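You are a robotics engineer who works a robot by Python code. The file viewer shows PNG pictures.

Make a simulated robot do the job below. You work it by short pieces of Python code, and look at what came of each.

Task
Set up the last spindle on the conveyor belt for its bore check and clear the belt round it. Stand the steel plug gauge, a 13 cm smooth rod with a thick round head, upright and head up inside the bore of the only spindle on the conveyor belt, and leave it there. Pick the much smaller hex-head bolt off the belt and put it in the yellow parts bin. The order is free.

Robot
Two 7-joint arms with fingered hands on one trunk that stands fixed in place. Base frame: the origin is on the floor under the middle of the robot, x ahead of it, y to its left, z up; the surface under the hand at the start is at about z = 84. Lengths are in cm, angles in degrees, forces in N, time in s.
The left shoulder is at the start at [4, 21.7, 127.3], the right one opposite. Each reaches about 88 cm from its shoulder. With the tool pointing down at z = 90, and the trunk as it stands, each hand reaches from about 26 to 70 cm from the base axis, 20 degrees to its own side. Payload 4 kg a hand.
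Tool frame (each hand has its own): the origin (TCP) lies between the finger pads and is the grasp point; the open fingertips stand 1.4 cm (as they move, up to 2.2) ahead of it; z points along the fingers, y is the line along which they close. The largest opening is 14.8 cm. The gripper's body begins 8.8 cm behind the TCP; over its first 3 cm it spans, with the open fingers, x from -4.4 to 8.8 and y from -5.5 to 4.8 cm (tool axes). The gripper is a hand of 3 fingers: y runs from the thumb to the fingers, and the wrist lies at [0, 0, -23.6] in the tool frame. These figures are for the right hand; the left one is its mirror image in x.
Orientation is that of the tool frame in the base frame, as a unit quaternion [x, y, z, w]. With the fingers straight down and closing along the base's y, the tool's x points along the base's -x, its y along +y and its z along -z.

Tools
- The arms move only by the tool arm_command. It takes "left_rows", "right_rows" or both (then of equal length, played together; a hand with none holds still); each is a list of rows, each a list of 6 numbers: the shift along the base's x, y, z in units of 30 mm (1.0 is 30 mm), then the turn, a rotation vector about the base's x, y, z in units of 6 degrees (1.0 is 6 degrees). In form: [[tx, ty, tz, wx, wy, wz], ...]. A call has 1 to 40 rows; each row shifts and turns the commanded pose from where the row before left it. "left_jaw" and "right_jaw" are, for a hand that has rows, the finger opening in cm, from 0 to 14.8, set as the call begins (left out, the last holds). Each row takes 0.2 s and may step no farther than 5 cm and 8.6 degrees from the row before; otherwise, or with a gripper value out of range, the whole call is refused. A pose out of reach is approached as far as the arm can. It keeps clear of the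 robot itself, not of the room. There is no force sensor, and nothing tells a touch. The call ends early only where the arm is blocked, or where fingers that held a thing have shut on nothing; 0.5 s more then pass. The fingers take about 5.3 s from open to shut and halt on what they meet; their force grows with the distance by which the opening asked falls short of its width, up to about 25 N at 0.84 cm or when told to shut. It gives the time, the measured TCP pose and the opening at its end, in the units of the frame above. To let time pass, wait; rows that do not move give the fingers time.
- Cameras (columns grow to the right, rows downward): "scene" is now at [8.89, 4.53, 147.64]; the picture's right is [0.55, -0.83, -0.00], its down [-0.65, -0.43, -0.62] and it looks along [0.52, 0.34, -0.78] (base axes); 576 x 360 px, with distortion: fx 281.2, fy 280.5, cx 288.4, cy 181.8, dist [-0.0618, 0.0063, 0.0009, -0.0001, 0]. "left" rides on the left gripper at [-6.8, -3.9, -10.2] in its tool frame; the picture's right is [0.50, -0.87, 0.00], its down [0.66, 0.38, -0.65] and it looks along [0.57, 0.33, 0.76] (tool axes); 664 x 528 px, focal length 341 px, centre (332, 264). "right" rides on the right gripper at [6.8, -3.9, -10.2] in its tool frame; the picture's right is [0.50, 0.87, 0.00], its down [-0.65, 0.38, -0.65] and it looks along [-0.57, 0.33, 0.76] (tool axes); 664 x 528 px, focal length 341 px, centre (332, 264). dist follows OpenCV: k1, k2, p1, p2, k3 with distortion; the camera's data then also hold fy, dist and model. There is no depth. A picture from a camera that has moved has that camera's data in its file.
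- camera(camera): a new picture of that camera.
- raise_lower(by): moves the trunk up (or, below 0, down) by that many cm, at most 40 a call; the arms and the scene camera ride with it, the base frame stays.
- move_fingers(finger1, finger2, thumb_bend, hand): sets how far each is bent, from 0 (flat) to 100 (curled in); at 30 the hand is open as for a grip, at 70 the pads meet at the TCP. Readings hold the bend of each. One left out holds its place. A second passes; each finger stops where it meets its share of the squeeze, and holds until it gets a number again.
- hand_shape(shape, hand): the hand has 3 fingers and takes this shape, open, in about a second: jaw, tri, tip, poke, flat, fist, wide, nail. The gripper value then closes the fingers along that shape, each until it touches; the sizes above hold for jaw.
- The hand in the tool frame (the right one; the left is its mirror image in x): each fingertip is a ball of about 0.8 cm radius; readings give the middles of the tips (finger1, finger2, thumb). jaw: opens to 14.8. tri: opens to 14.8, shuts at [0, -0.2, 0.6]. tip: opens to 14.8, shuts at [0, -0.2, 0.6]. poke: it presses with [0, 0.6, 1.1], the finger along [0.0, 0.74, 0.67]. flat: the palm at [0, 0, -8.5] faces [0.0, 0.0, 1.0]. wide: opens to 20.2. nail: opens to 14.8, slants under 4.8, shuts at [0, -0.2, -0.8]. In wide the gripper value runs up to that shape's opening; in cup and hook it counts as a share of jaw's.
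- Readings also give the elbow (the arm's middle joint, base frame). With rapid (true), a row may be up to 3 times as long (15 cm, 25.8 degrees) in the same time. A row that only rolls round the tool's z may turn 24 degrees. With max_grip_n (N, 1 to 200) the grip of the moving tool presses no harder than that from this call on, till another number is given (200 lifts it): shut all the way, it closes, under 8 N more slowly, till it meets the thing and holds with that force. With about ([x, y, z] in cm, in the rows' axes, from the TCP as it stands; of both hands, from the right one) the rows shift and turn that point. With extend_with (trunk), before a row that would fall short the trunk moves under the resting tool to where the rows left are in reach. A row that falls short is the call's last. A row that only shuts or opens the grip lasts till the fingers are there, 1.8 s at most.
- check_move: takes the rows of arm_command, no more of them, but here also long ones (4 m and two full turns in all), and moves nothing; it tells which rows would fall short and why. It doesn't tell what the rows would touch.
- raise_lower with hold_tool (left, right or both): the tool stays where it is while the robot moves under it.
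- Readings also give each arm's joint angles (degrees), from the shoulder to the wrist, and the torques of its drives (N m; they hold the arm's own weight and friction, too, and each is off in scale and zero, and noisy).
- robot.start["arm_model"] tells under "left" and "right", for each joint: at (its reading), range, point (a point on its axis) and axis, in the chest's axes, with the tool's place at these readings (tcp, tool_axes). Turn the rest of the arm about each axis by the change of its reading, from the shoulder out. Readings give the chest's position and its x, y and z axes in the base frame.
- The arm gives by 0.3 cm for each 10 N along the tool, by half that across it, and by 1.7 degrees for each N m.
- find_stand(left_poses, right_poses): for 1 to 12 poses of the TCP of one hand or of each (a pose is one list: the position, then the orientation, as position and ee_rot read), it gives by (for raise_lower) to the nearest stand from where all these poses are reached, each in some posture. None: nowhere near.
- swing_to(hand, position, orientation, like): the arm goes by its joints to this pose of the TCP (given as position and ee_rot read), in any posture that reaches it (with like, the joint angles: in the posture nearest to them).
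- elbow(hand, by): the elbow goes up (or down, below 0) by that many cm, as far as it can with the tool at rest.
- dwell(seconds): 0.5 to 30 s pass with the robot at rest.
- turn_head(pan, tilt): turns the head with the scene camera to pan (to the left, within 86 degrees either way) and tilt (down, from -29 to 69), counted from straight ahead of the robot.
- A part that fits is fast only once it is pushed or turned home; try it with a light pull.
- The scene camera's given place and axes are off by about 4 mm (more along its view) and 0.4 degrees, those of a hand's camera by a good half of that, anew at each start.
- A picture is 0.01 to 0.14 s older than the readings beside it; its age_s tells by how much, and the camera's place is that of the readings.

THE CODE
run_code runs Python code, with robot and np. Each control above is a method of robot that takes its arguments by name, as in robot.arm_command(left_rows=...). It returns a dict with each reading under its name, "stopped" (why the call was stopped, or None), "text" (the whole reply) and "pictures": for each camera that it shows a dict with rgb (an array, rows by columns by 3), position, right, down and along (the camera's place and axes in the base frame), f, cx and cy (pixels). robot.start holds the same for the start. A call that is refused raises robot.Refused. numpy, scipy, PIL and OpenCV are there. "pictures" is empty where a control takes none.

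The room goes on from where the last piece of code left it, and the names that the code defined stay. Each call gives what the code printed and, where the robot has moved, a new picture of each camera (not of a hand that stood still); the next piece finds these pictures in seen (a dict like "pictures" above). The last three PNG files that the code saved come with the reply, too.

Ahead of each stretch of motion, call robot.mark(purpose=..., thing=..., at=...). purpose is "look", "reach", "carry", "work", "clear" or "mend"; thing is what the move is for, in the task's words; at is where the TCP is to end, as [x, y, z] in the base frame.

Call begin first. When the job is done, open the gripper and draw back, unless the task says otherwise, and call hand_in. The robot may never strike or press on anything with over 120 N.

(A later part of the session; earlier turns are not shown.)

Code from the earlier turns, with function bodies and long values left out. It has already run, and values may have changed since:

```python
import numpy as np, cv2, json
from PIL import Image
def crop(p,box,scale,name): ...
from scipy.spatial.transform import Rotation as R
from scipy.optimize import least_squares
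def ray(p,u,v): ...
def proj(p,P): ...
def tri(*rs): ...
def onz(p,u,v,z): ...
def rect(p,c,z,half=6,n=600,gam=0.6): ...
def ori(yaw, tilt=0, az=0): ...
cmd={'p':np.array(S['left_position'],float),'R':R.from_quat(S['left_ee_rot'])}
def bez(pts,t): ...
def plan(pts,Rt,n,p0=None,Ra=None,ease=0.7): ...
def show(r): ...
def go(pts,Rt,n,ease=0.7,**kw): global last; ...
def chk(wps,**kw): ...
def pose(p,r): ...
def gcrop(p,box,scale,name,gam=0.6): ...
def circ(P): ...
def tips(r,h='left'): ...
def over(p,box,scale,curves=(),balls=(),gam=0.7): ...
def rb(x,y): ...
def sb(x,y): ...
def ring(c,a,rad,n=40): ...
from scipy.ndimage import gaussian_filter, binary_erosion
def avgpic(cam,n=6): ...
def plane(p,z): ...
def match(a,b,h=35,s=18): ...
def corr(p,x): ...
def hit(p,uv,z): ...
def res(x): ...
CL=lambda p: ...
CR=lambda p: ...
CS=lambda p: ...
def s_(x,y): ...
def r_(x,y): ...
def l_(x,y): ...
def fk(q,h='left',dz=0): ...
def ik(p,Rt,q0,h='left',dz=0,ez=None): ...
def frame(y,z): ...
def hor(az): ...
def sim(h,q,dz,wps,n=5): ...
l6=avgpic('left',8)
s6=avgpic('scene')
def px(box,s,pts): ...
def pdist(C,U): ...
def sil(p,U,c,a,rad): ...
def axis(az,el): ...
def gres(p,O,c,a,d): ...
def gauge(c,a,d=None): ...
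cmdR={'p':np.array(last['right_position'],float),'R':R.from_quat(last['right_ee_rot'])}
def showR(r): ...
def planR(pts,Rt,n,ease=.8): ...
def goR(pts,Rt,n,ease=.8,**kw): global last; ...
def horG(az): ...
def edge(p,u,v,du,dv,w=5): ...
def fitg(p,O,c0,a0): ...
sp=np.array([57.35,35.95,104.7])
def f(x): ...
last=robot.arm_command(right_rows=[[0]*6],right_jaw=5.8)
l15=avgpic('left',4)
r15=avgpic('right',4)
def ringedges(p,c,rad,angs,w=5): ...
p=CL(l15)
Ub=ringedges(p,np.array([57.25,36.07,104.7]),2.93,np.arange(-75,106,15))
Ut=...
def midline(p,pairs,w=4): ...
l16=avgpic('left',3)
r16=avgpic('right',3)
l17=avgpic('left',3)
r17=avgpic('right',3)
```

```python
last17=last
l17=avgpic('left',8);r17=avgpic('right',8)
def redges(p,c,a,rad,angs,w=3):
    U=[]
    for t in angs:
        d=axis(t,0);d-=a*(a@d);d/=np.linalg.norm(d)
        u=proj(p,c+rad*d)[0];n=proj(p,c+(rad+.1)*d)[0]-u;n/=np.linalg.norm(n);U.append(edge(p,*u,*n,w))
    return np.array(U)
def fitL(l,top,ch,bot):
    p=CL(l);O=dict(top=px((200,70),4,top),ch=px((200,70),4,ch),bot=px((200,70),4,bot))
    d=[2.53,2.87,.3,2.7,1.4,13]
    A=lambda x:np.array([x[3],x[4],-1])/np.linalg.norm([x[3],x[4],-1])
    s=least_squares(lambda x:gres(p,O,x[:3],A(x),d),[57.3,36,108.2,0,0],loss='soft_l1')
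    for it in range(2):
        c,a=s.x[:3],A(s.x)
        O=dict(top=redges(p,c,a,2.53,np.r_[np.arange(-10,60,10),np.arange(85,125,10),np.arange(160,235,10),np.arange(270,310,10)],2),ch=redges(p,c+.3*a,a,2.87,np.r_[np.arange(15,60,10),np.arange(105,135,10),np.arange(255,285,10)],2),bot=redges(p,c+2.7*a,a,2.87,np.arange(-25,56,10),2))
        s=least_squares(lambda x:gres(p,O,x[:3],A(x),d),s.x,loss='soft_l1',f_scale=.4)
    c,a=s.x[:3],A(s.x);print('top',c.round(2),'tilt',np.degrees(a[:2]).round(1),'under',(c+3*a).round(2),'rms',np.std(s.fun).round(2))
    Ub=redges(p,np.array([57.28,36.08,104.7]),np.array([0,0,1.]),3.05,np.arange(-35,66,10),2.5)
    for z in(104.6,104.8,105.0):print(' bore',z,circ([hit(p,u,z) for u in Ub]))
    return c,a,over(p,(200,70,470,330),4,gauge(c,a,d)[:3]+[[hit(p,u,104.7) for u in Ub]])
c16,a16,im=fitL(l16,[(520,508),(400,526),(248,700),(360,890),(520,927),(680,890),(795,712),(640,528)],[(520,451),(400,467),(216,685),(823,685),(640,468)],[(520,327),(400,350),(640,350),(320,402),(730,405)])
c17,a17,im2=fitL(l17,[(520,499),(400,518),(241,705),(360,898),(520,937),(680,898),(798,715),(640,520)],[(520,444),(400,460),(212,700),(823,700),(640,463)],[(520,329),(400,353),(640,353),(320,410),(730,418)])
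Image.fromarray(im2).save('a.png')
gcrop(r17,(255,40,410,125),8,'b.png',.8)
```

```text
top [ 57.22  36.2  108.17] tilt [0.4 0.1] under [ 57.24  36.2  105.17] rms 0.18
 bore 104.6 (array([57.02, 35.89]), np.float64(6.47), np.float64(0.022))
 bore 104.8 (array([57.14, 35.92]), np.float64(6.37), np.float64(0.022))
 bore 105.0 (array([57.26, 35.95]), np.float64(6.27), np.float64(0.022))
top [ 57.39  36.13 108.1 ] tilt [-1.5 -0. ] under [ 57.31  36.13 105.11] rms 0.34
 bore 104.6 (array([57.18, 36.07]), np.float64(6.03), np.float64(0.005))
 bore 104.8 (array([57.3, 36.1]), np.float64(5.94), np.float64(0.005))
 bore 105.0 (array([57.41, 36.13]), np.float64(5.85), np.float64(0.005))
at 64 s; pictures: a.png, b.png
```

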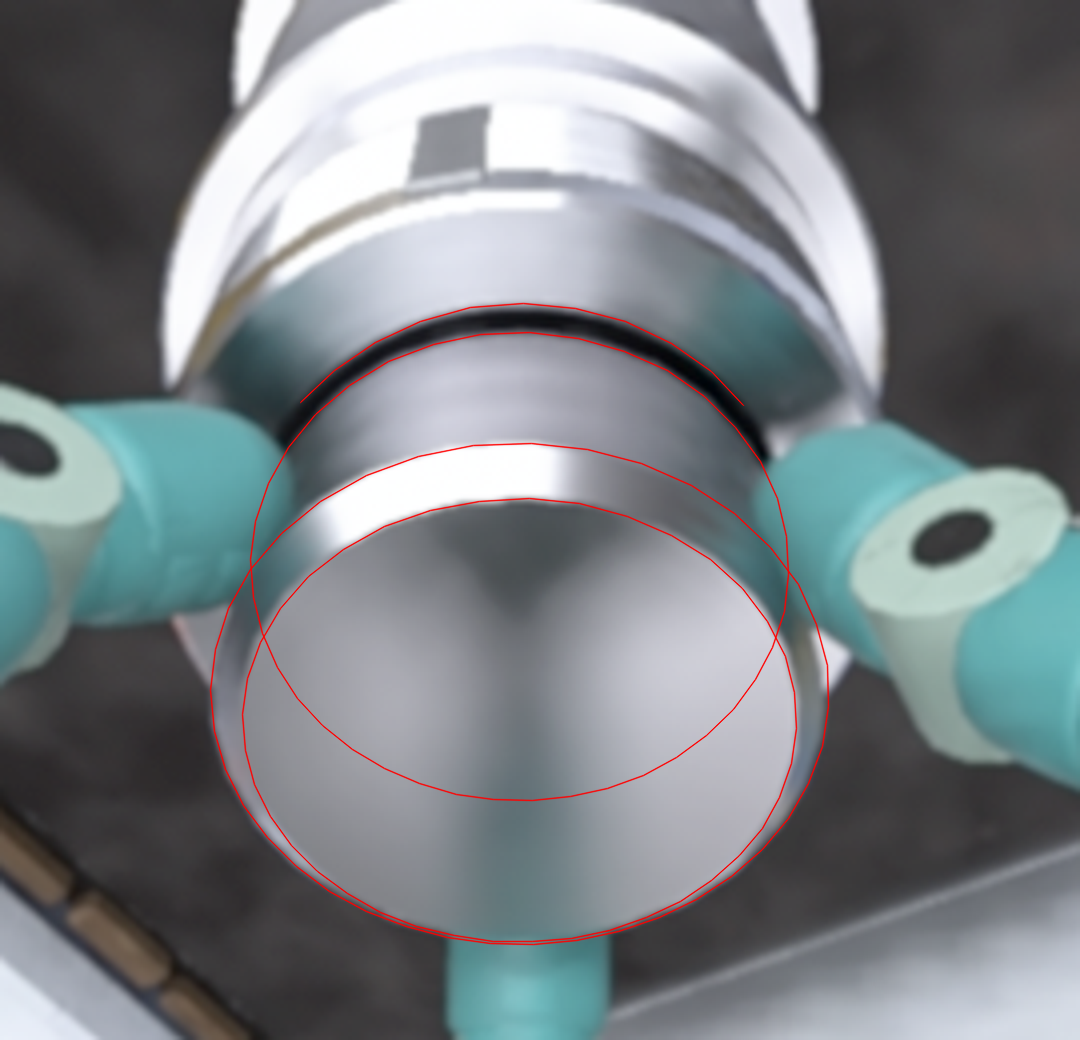

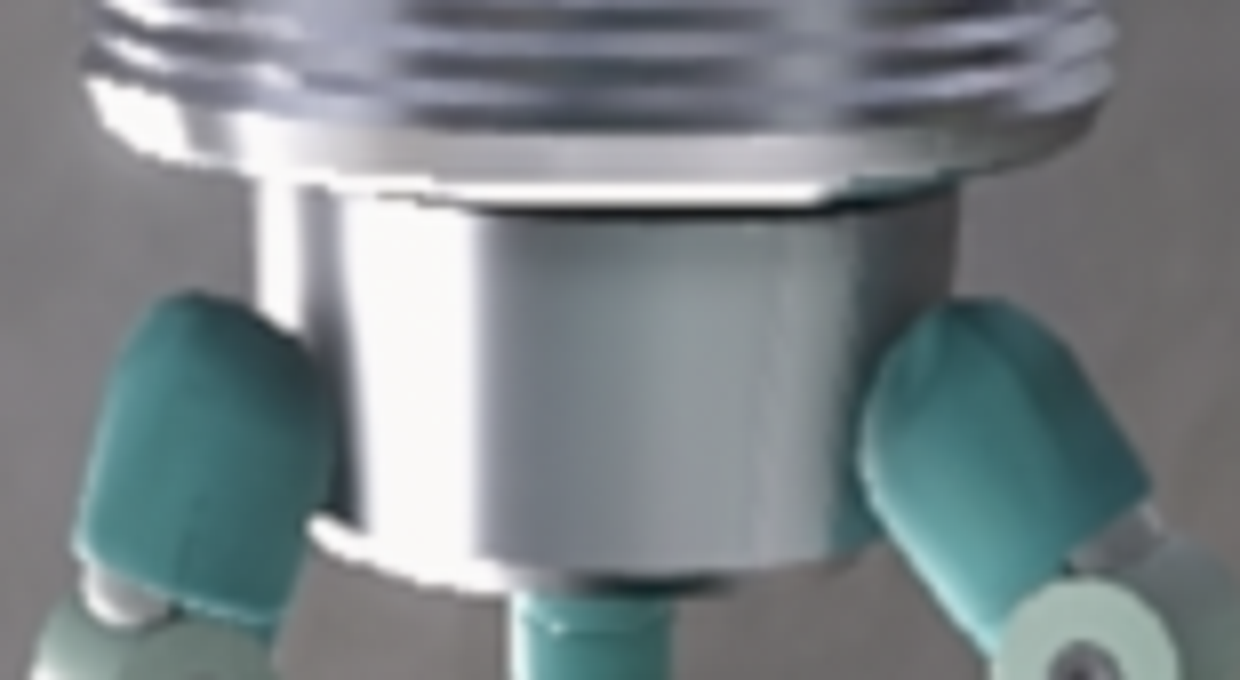

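```python
def arc(p,us,v0,k,uc,w=2.5):
    P=np.array([edge(p,u,v0-k*(u-uc)**2,0,1,w) for u in us])
    s=least_squares(lambda x:np.polyval(x,P[:,0]-uc)-P[:,1],[-k,0,v0],loss='cauchy',f_scale=.3)
    return s.x.round(4),round(float(np.degrees(s.x[1])),2),np.median(np.abs(s.fun)).round(2),P
for n,p,a,b in(('r16',r16,(118.5,330.5),(68,331.3)),('r17',r17,(113.8,329.5),(65,329.2))):
    print(n,'head top',arc(p,np.r_[np.arange(300,318),np.arange(342,360)],a[0],.0065,a[1])[:3],'rim',arc(p,np.arange(278,384),b[0],.0021,b[1],2)[:3])
print('r16 lower ring',arc(r16,np.arange(296,366),71.5,.0035,331.5,1.5)[:3])
def cr(p,box,s,gam=.8):
    g=np.clip((p['rgb']/255.)**gam*255,0,255).astype(np.uint8);im=Image.fromarray(g).crop(box);return np.array(im.resize((im.width*s,im.height*s*2),Image.BICUBIC))
Image.fromarray(np.hstack([cr(r16,(260,40,400,125),5),cr(r17,(260,40,400,125),5)])).save('a.png')
# wrench from torque change
def jac(q,h='left',dz=-16):
    P,M0=fk(q,h,dz);J=[]
    for i in range(7):
        qq=np.array(q,float);qq[i]+=.01;P2,M2=fk(qq,h,dz)
        J.append(np.r_[(P2[-1]-P[-1])/100,R.from_matrix(M2@np.linalg.inv(M0)).as_rotvec()]/np.radians(.01))
    return np.array(J)
J=jac(last17['left_joint angles']);dt=np.array(last17['left_joint torques'])-np.array([22.1,4.59,6.75,-2.72,.09,-.07,-.01])
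W=np.array([1/.8,1/.8,1/.5,1/.5,1/.1,1/.1,1/.07]);print('contact wrench',(-np.linalg.lstsq(J*W[:,None],dt*W,rcond=None)[0]).round(2))
```

```text
r16 head top (array([-6.800000e-03, -6.460000e-02,  1.189376e+02]), -3.7, np.float64(0.28)) rim (array([-1.90000e-03,  7.90000e-03,  6.79187e+01]), 0.45, np.float64(0.16))
r17 head top (array([-5.800000e-03, -4.110000e-02,  1.141028e+02]), -2.35, np.float64(0.32)) rim (array([-1.70000e-03,  1.01000e-02,  6.50978e+01]), 0.58, np.float64(0.18))
r16 lower ring (array([-4.80000e-03, -3.44000e-02,  7.22934e+01]), -1.97, np.float64(0.32))
contact wrench [-6.13  2.2  17.17 -0.22 -1.98  0.07]
at 64 s; pictures: a.png
```

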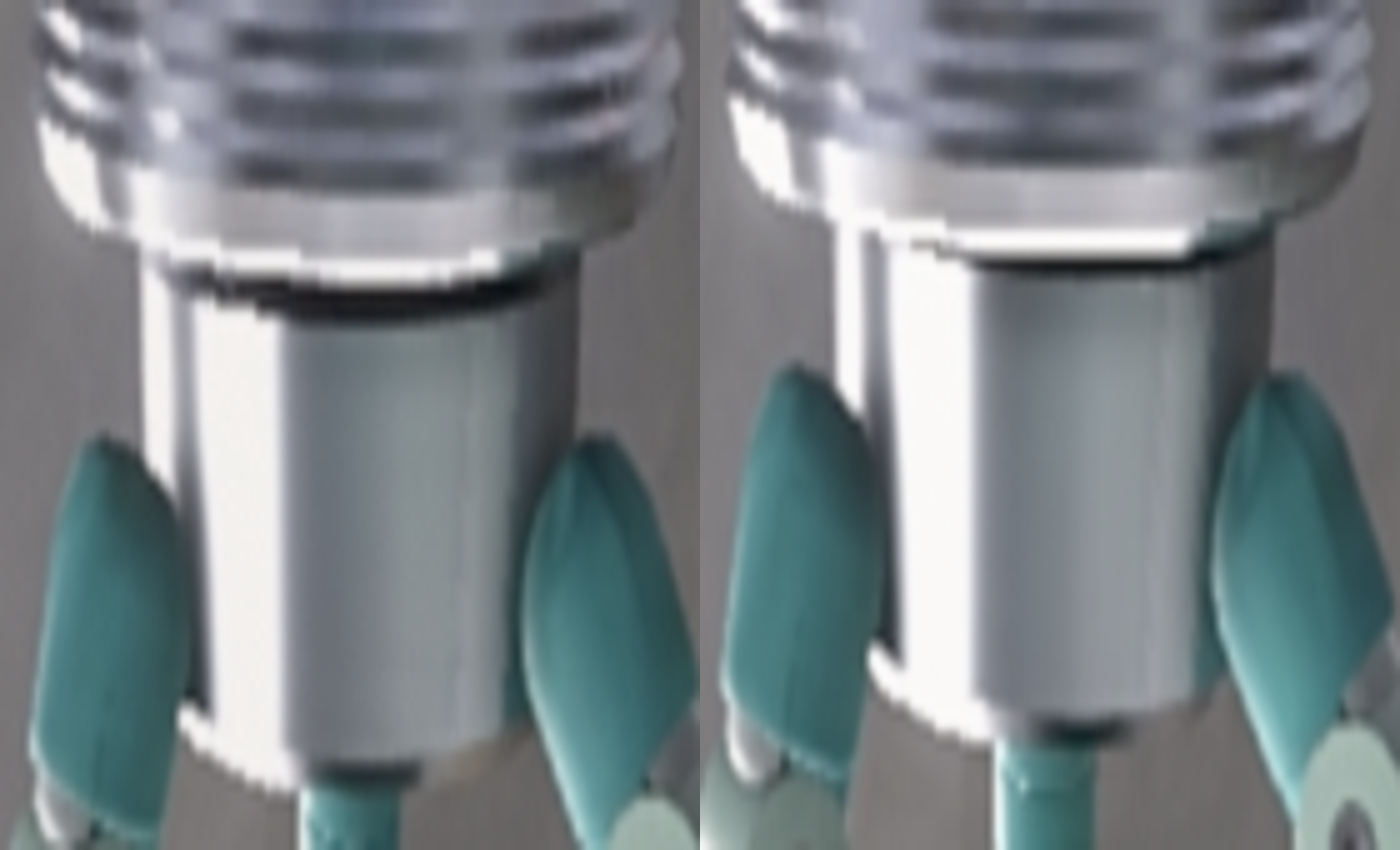

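```python
robot.mark(purpose="clear",thing="steel plug gauge",at=[57.4,36.0,107.4])
r=go([tuple(cmd['p']+[0,0,.7])],None,4,0,left_jaw=9.5)
l18=avgpic('left',4);r18=avgpic('right',4)
Image.fromarray(np.hstack([cr(r17,(260,40,400,125),5),cr(r18,(260,40,400,125),5)])).save('a.png');gcrop(l18,(200,70,470,330),4,'b.png',.6)
```

```text
stopped None
t 66.2
left_position [57.37, 36.15, 107.23]
left_ee_rot [-0.382, 0.924, -0.001, 0.0]
left_width 9.47
left_bend [44.0, 45.0, 45.0]
left_fingertips [[-4.82, 2.77, 0.66], [4.86, 2.83, 0.58], [-0.1, -5.48, 0.52]]
left_joint angles [-57.4, 141.0, 64.0, 62.8, -107.3, 120.4, -66.4]
left_joint torques [17.37, 4.77, 4.7, -2.35, 0.05, -0.09, -0.04]
left_elbow [30.08, 42.45, 126.06]
chest position [0.55, 0.2, 111.02]
at 66 s; pictures: scene, left, a.png, b.png
```

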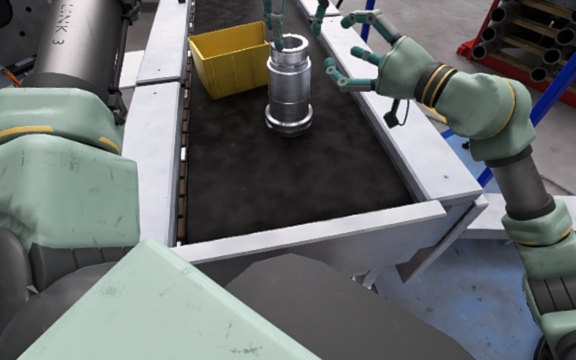

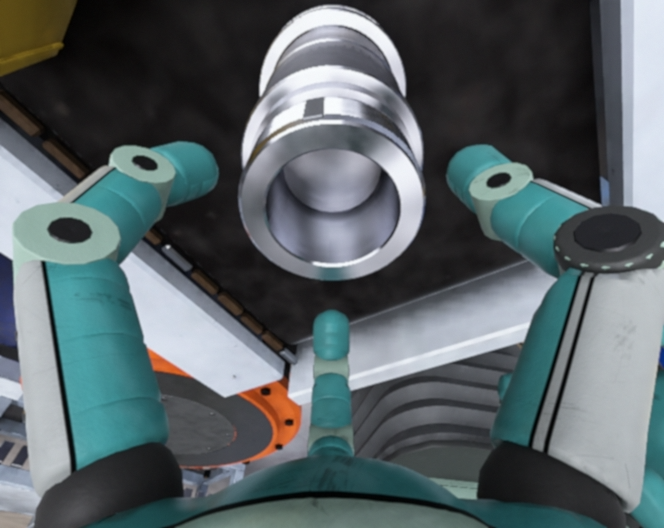

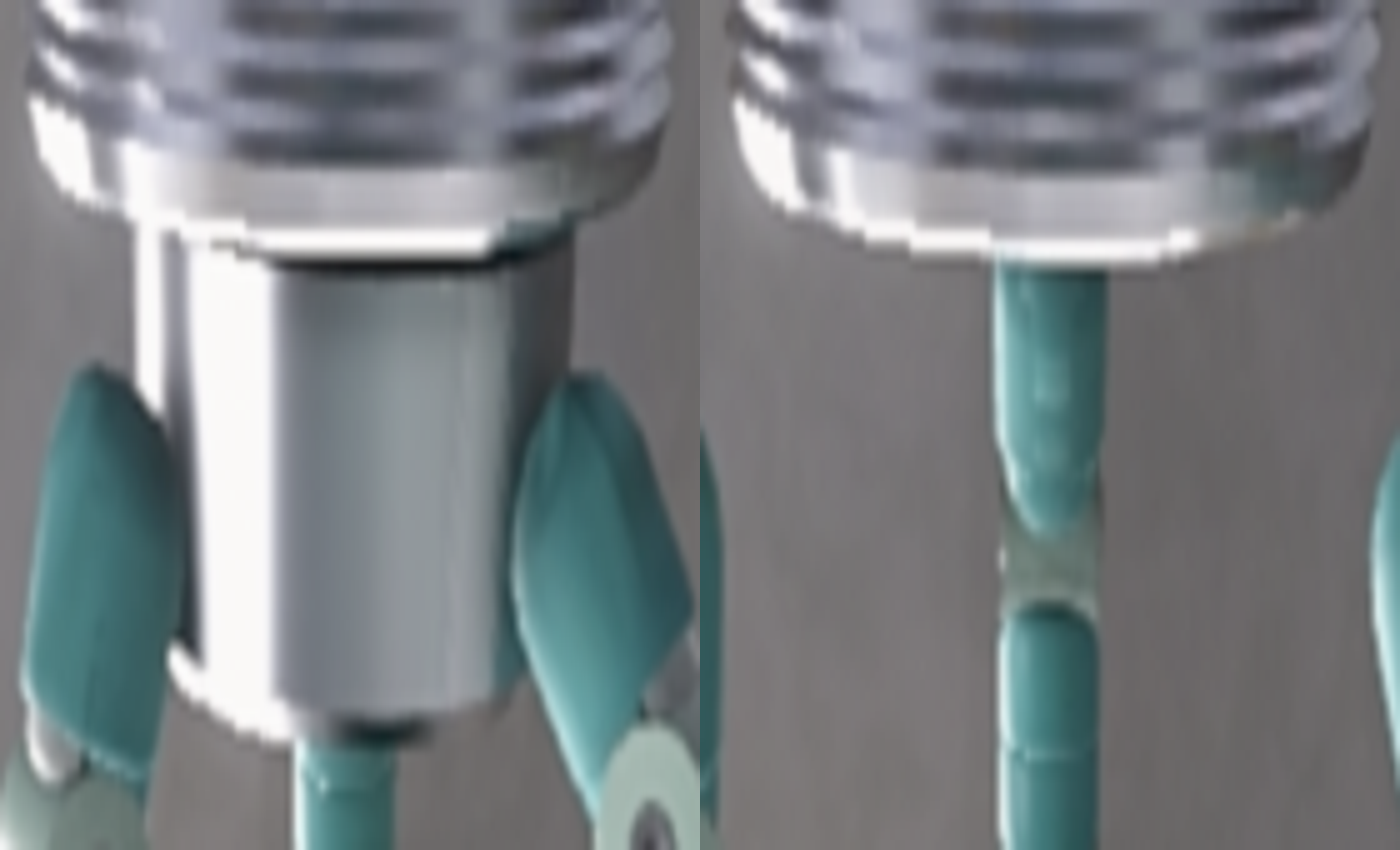

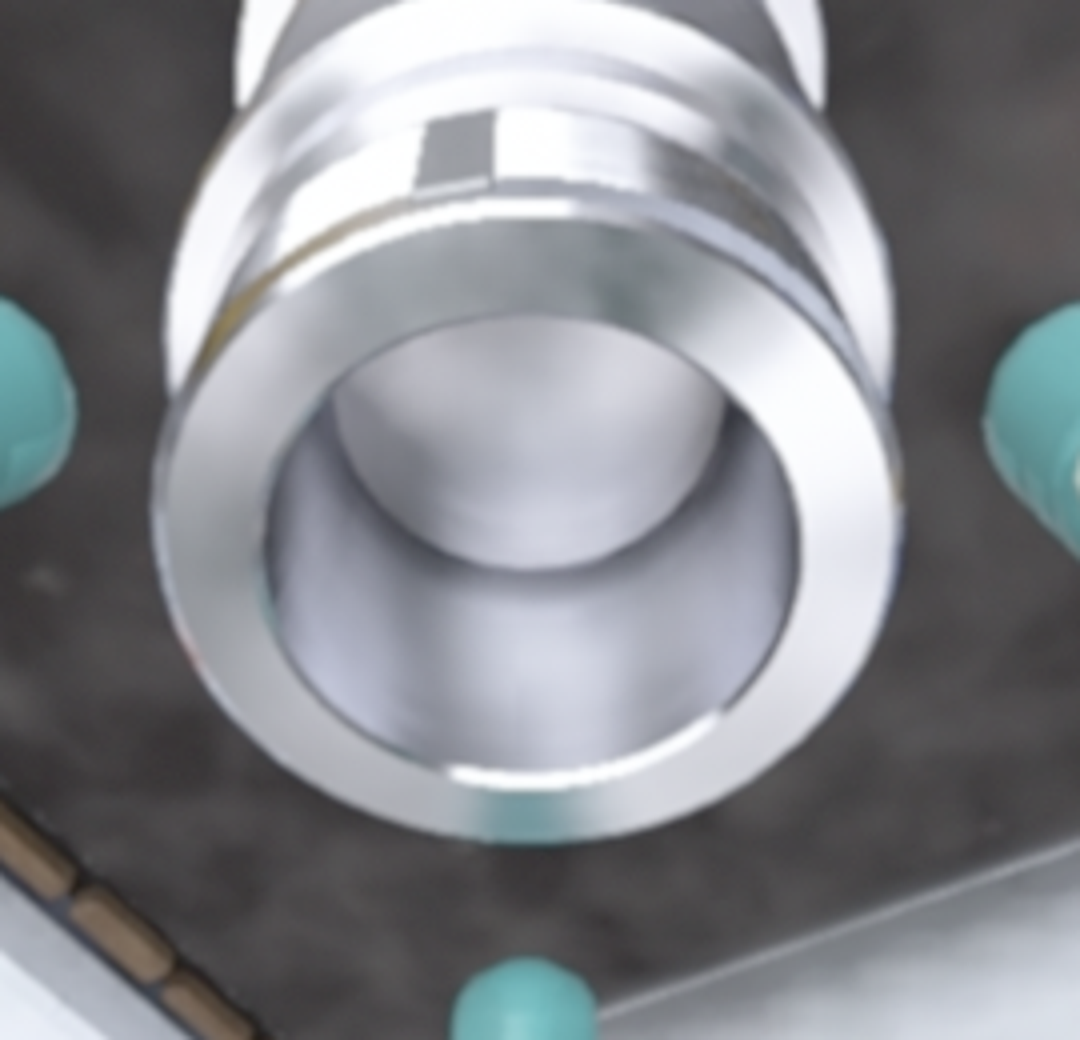

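```python
l19=avgpic('left',6);p=CL(l19)
U=px((200,70),4,[(333,410),(348,470),(385,520),(440,555),(530,572),(620,553),(675,515),(712,460),(724,410)])
for z in (96.9,98,99,100,101):print(z,circ([hit(p,u,z) for u in U]))
print(np.abs(l19['rgb'].astype(int)-l18['rgb'])[150:260,270:400].mean())
Image.fromarray(over(p,(200,70,470,330),4,[ring([57.3,36.1,z],[0,0,1],2.53) for z in (96.9,100)]+[ring([57.3,36.1,104.8],[0,0,1],2.95)],gam=1.3)).save('a.png')
```

```text
96.9 (array([55.71, 35.63]), np.float64(6.35), np.float64(0.028))
98 (array([56.21, 35.76]), np.float64(6.01), np.float64(0.027))
99 (array([56.67, 35.88]), np.float64(5.71), np.float64(0.025))
100 (array([57.13, 36.  ]), np.float64(5.4), np.float64(0.024))
101 (array([57.59, 36.12]), np.float64(5.09), np.float64(0.022))
1.4564568764568764
at 66 s; pictures: a.png
```

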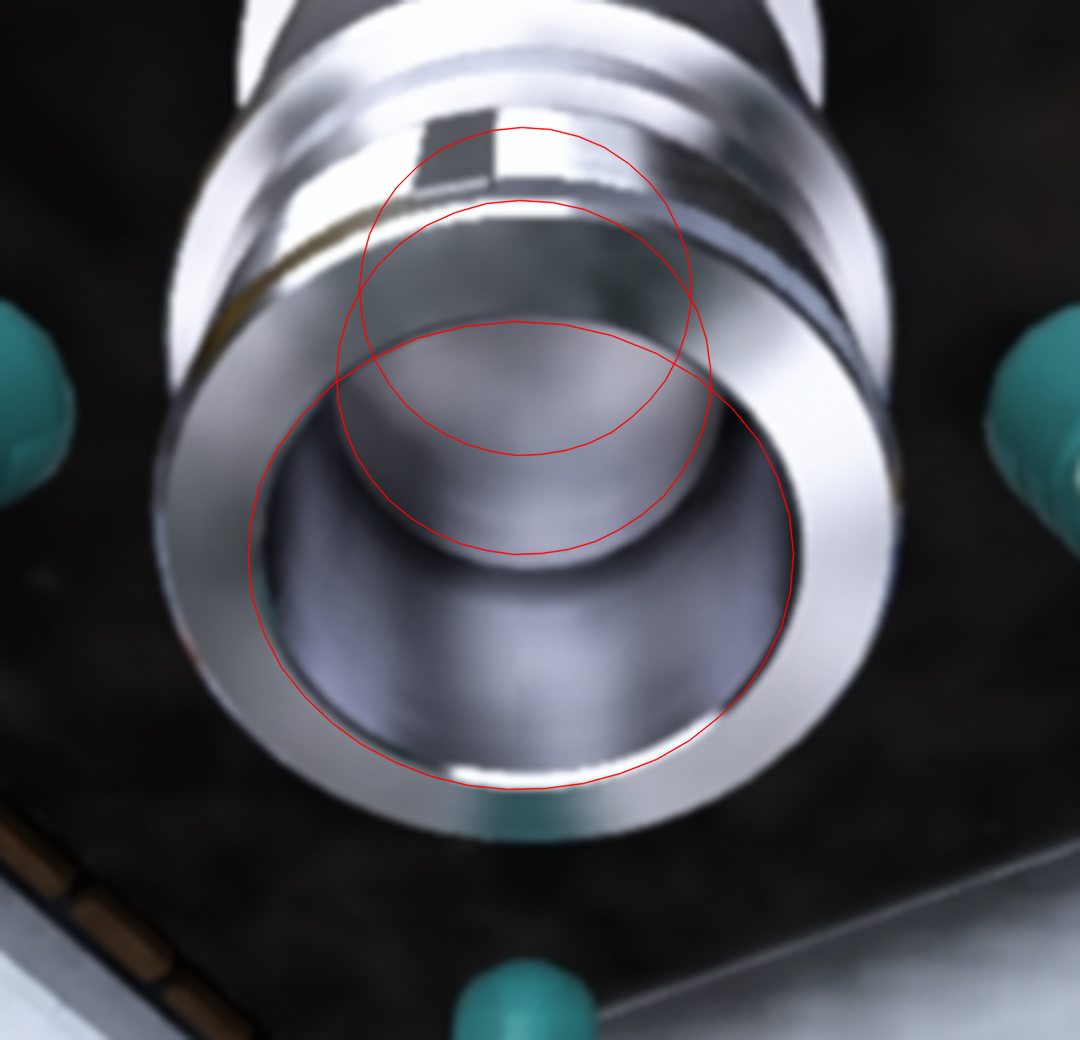

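```python
ptsL=[(57.3,36.6,116),(47,42,121)];ptsR=[tuple(cmdR['p']+[-4,-6,6])]
rowsL=plan(ptsL,None,12,ease=.85);rowsR=planR(ptsR,None,12,.85)
t=robot.check_move(left_rows=rowsL,right_rows=rowsR)['text'];print(t)
robot.mark(purpose="clear",thing="steel plug gauge",at=[47,42,121])
if 'every row' in t:
    last=robot.arm_command(left_rows=rowsL,right_rows=rowsR,right_jaw=9.5);show(last);showR(last)
    cmd['p']=np.array(ptsL[-1],float);cmdR['p']=np.array(ptsR[-1])
g=gaussian_filter(l6['rgb'].astype(float).mean(2),.8);q=dict(CL(l6));q['rgb']=np.repeat(np.clip(g*22,0,255).astype(np.uint8)[...,None],3,2)
Image.fromarray(over(q,(410,110,490,195),10,[ring([57.35,35.9,87.7],[0,0,1],2.92)],gam=1)).save('a.png')
s20=avgpic('scene',3)
Image.fromarray(np.hstack([over(s6,(175,10,335,150),4),over(s20,(175,10,335,150),4)])).save('b.png')
```

```text
every row is in reach
left fingertips at the last pose, as now bent (base frame): [[48.1, 47.1, 120.5], [41.4, 40.3, 120.5], [50.6, 37.9, 120.5]]
right fingertips at the last pose, as now bent (base frame): [[46.4, 17.1, 113.4], [49.4, 16.5, 119.0], [52.6, 15.4, 113.5]]
stopped None
t 69.3
left_position [46.69, 41.86, 121.04]
left_ee_rot [-0.382, 0.924, -0.001, 0.0]
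left_width 9.47
left_bend [44.0, 45.0, 45.0]
left_fingertips [[-4.82, 2.77, 0.66], [4.86, 2.83, 0.58], [-0.1, -5.48, 0.52]]
left_joint angles [-32.3, 136.6, 49.5, 65.6, -111.5, 141.3, -86.5]
left_joint torques [12.79, 7.7, 4.45, -2.71, -0.02, -0.1, 0.06]
left_elbow [20.6, 45.0, 134.12]
chest position [0.45, 0.23, 111.3]
stopped None
t 69.3
right_position [49.4, 15.73, 115.36]
right_ee_rot [-0.278, 0.663, 0.548, 0.427]
right_width 9.32
right_bend [45.0, 44.0, 45.0]
right_fingertips [[4.8, 2.71, 0.65], [-4.8, 2.84, 0.65], [0.03, -5.5, 0.64]]
right_joint angles [63.4, 11.1, -43.1, 111.9, -131.2, 56.0, 111.7]
right_joint torques [15.31, -1.22, 5.45, 1.97, -0.05, -0.9, -0.05]
right_elbow [37.33, -26.44, 96.99]
chest position [0.45, 0.23, 111.3]
at 69 s; pictures: scene, right, left, a.png, b.png
```

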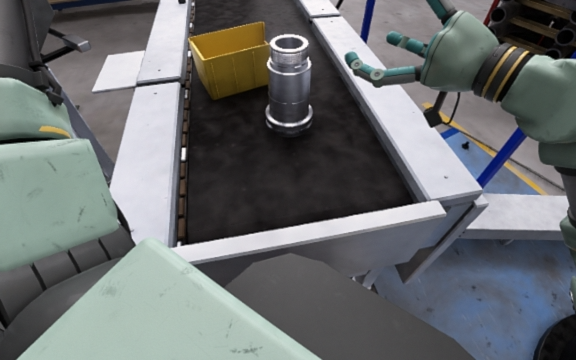

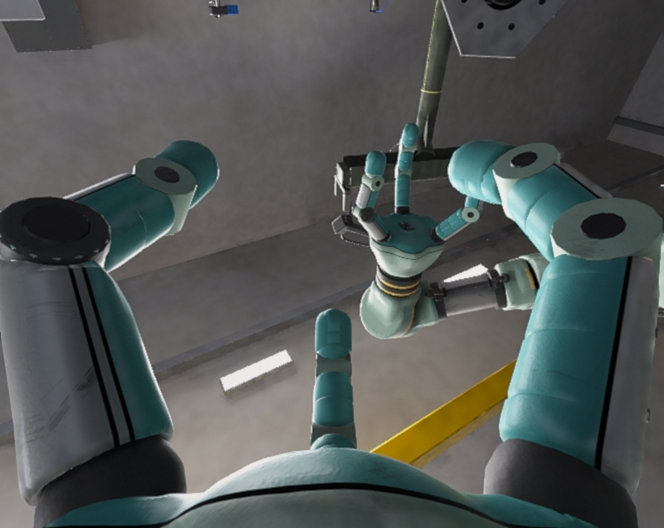

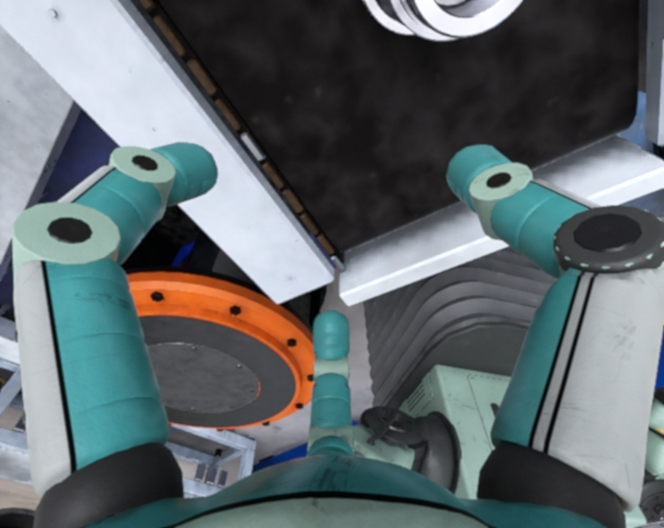

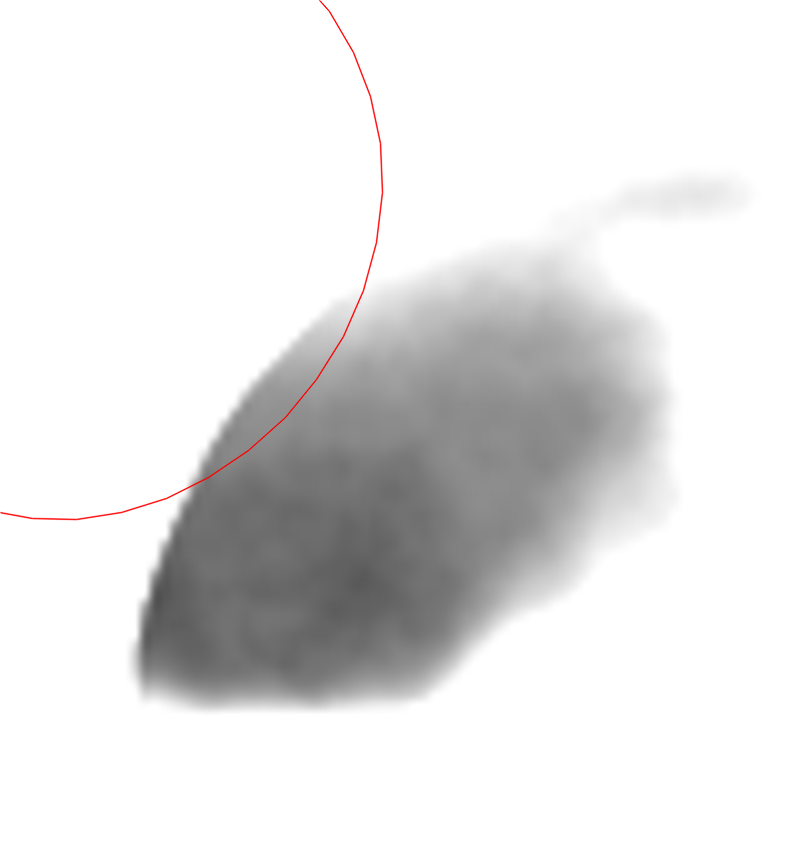

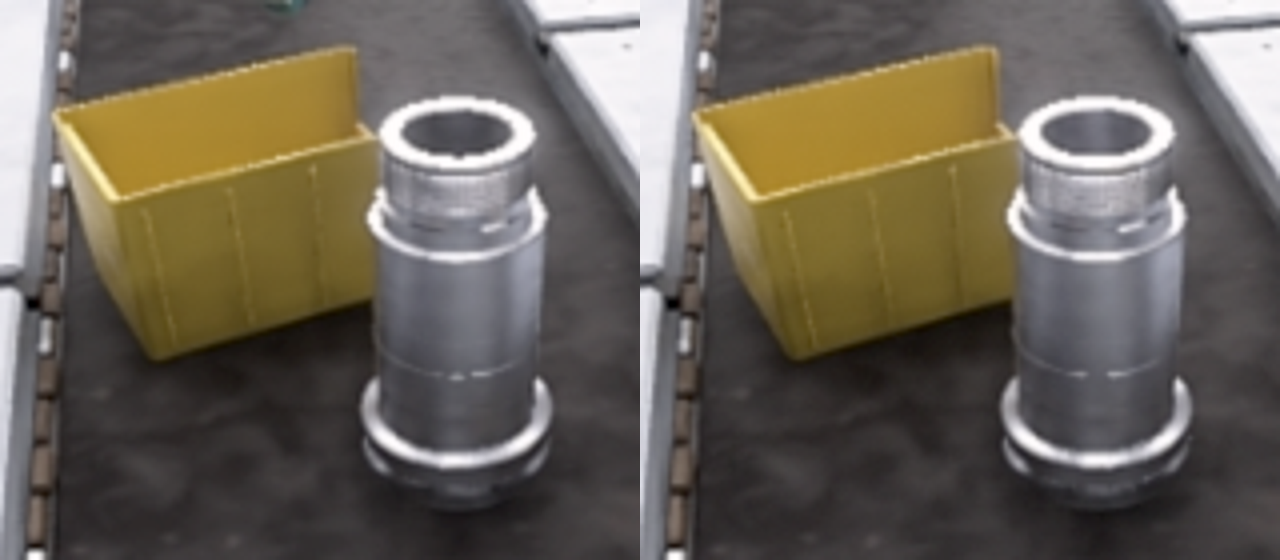

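Request:
hand_in()

```text
Handed in.
```

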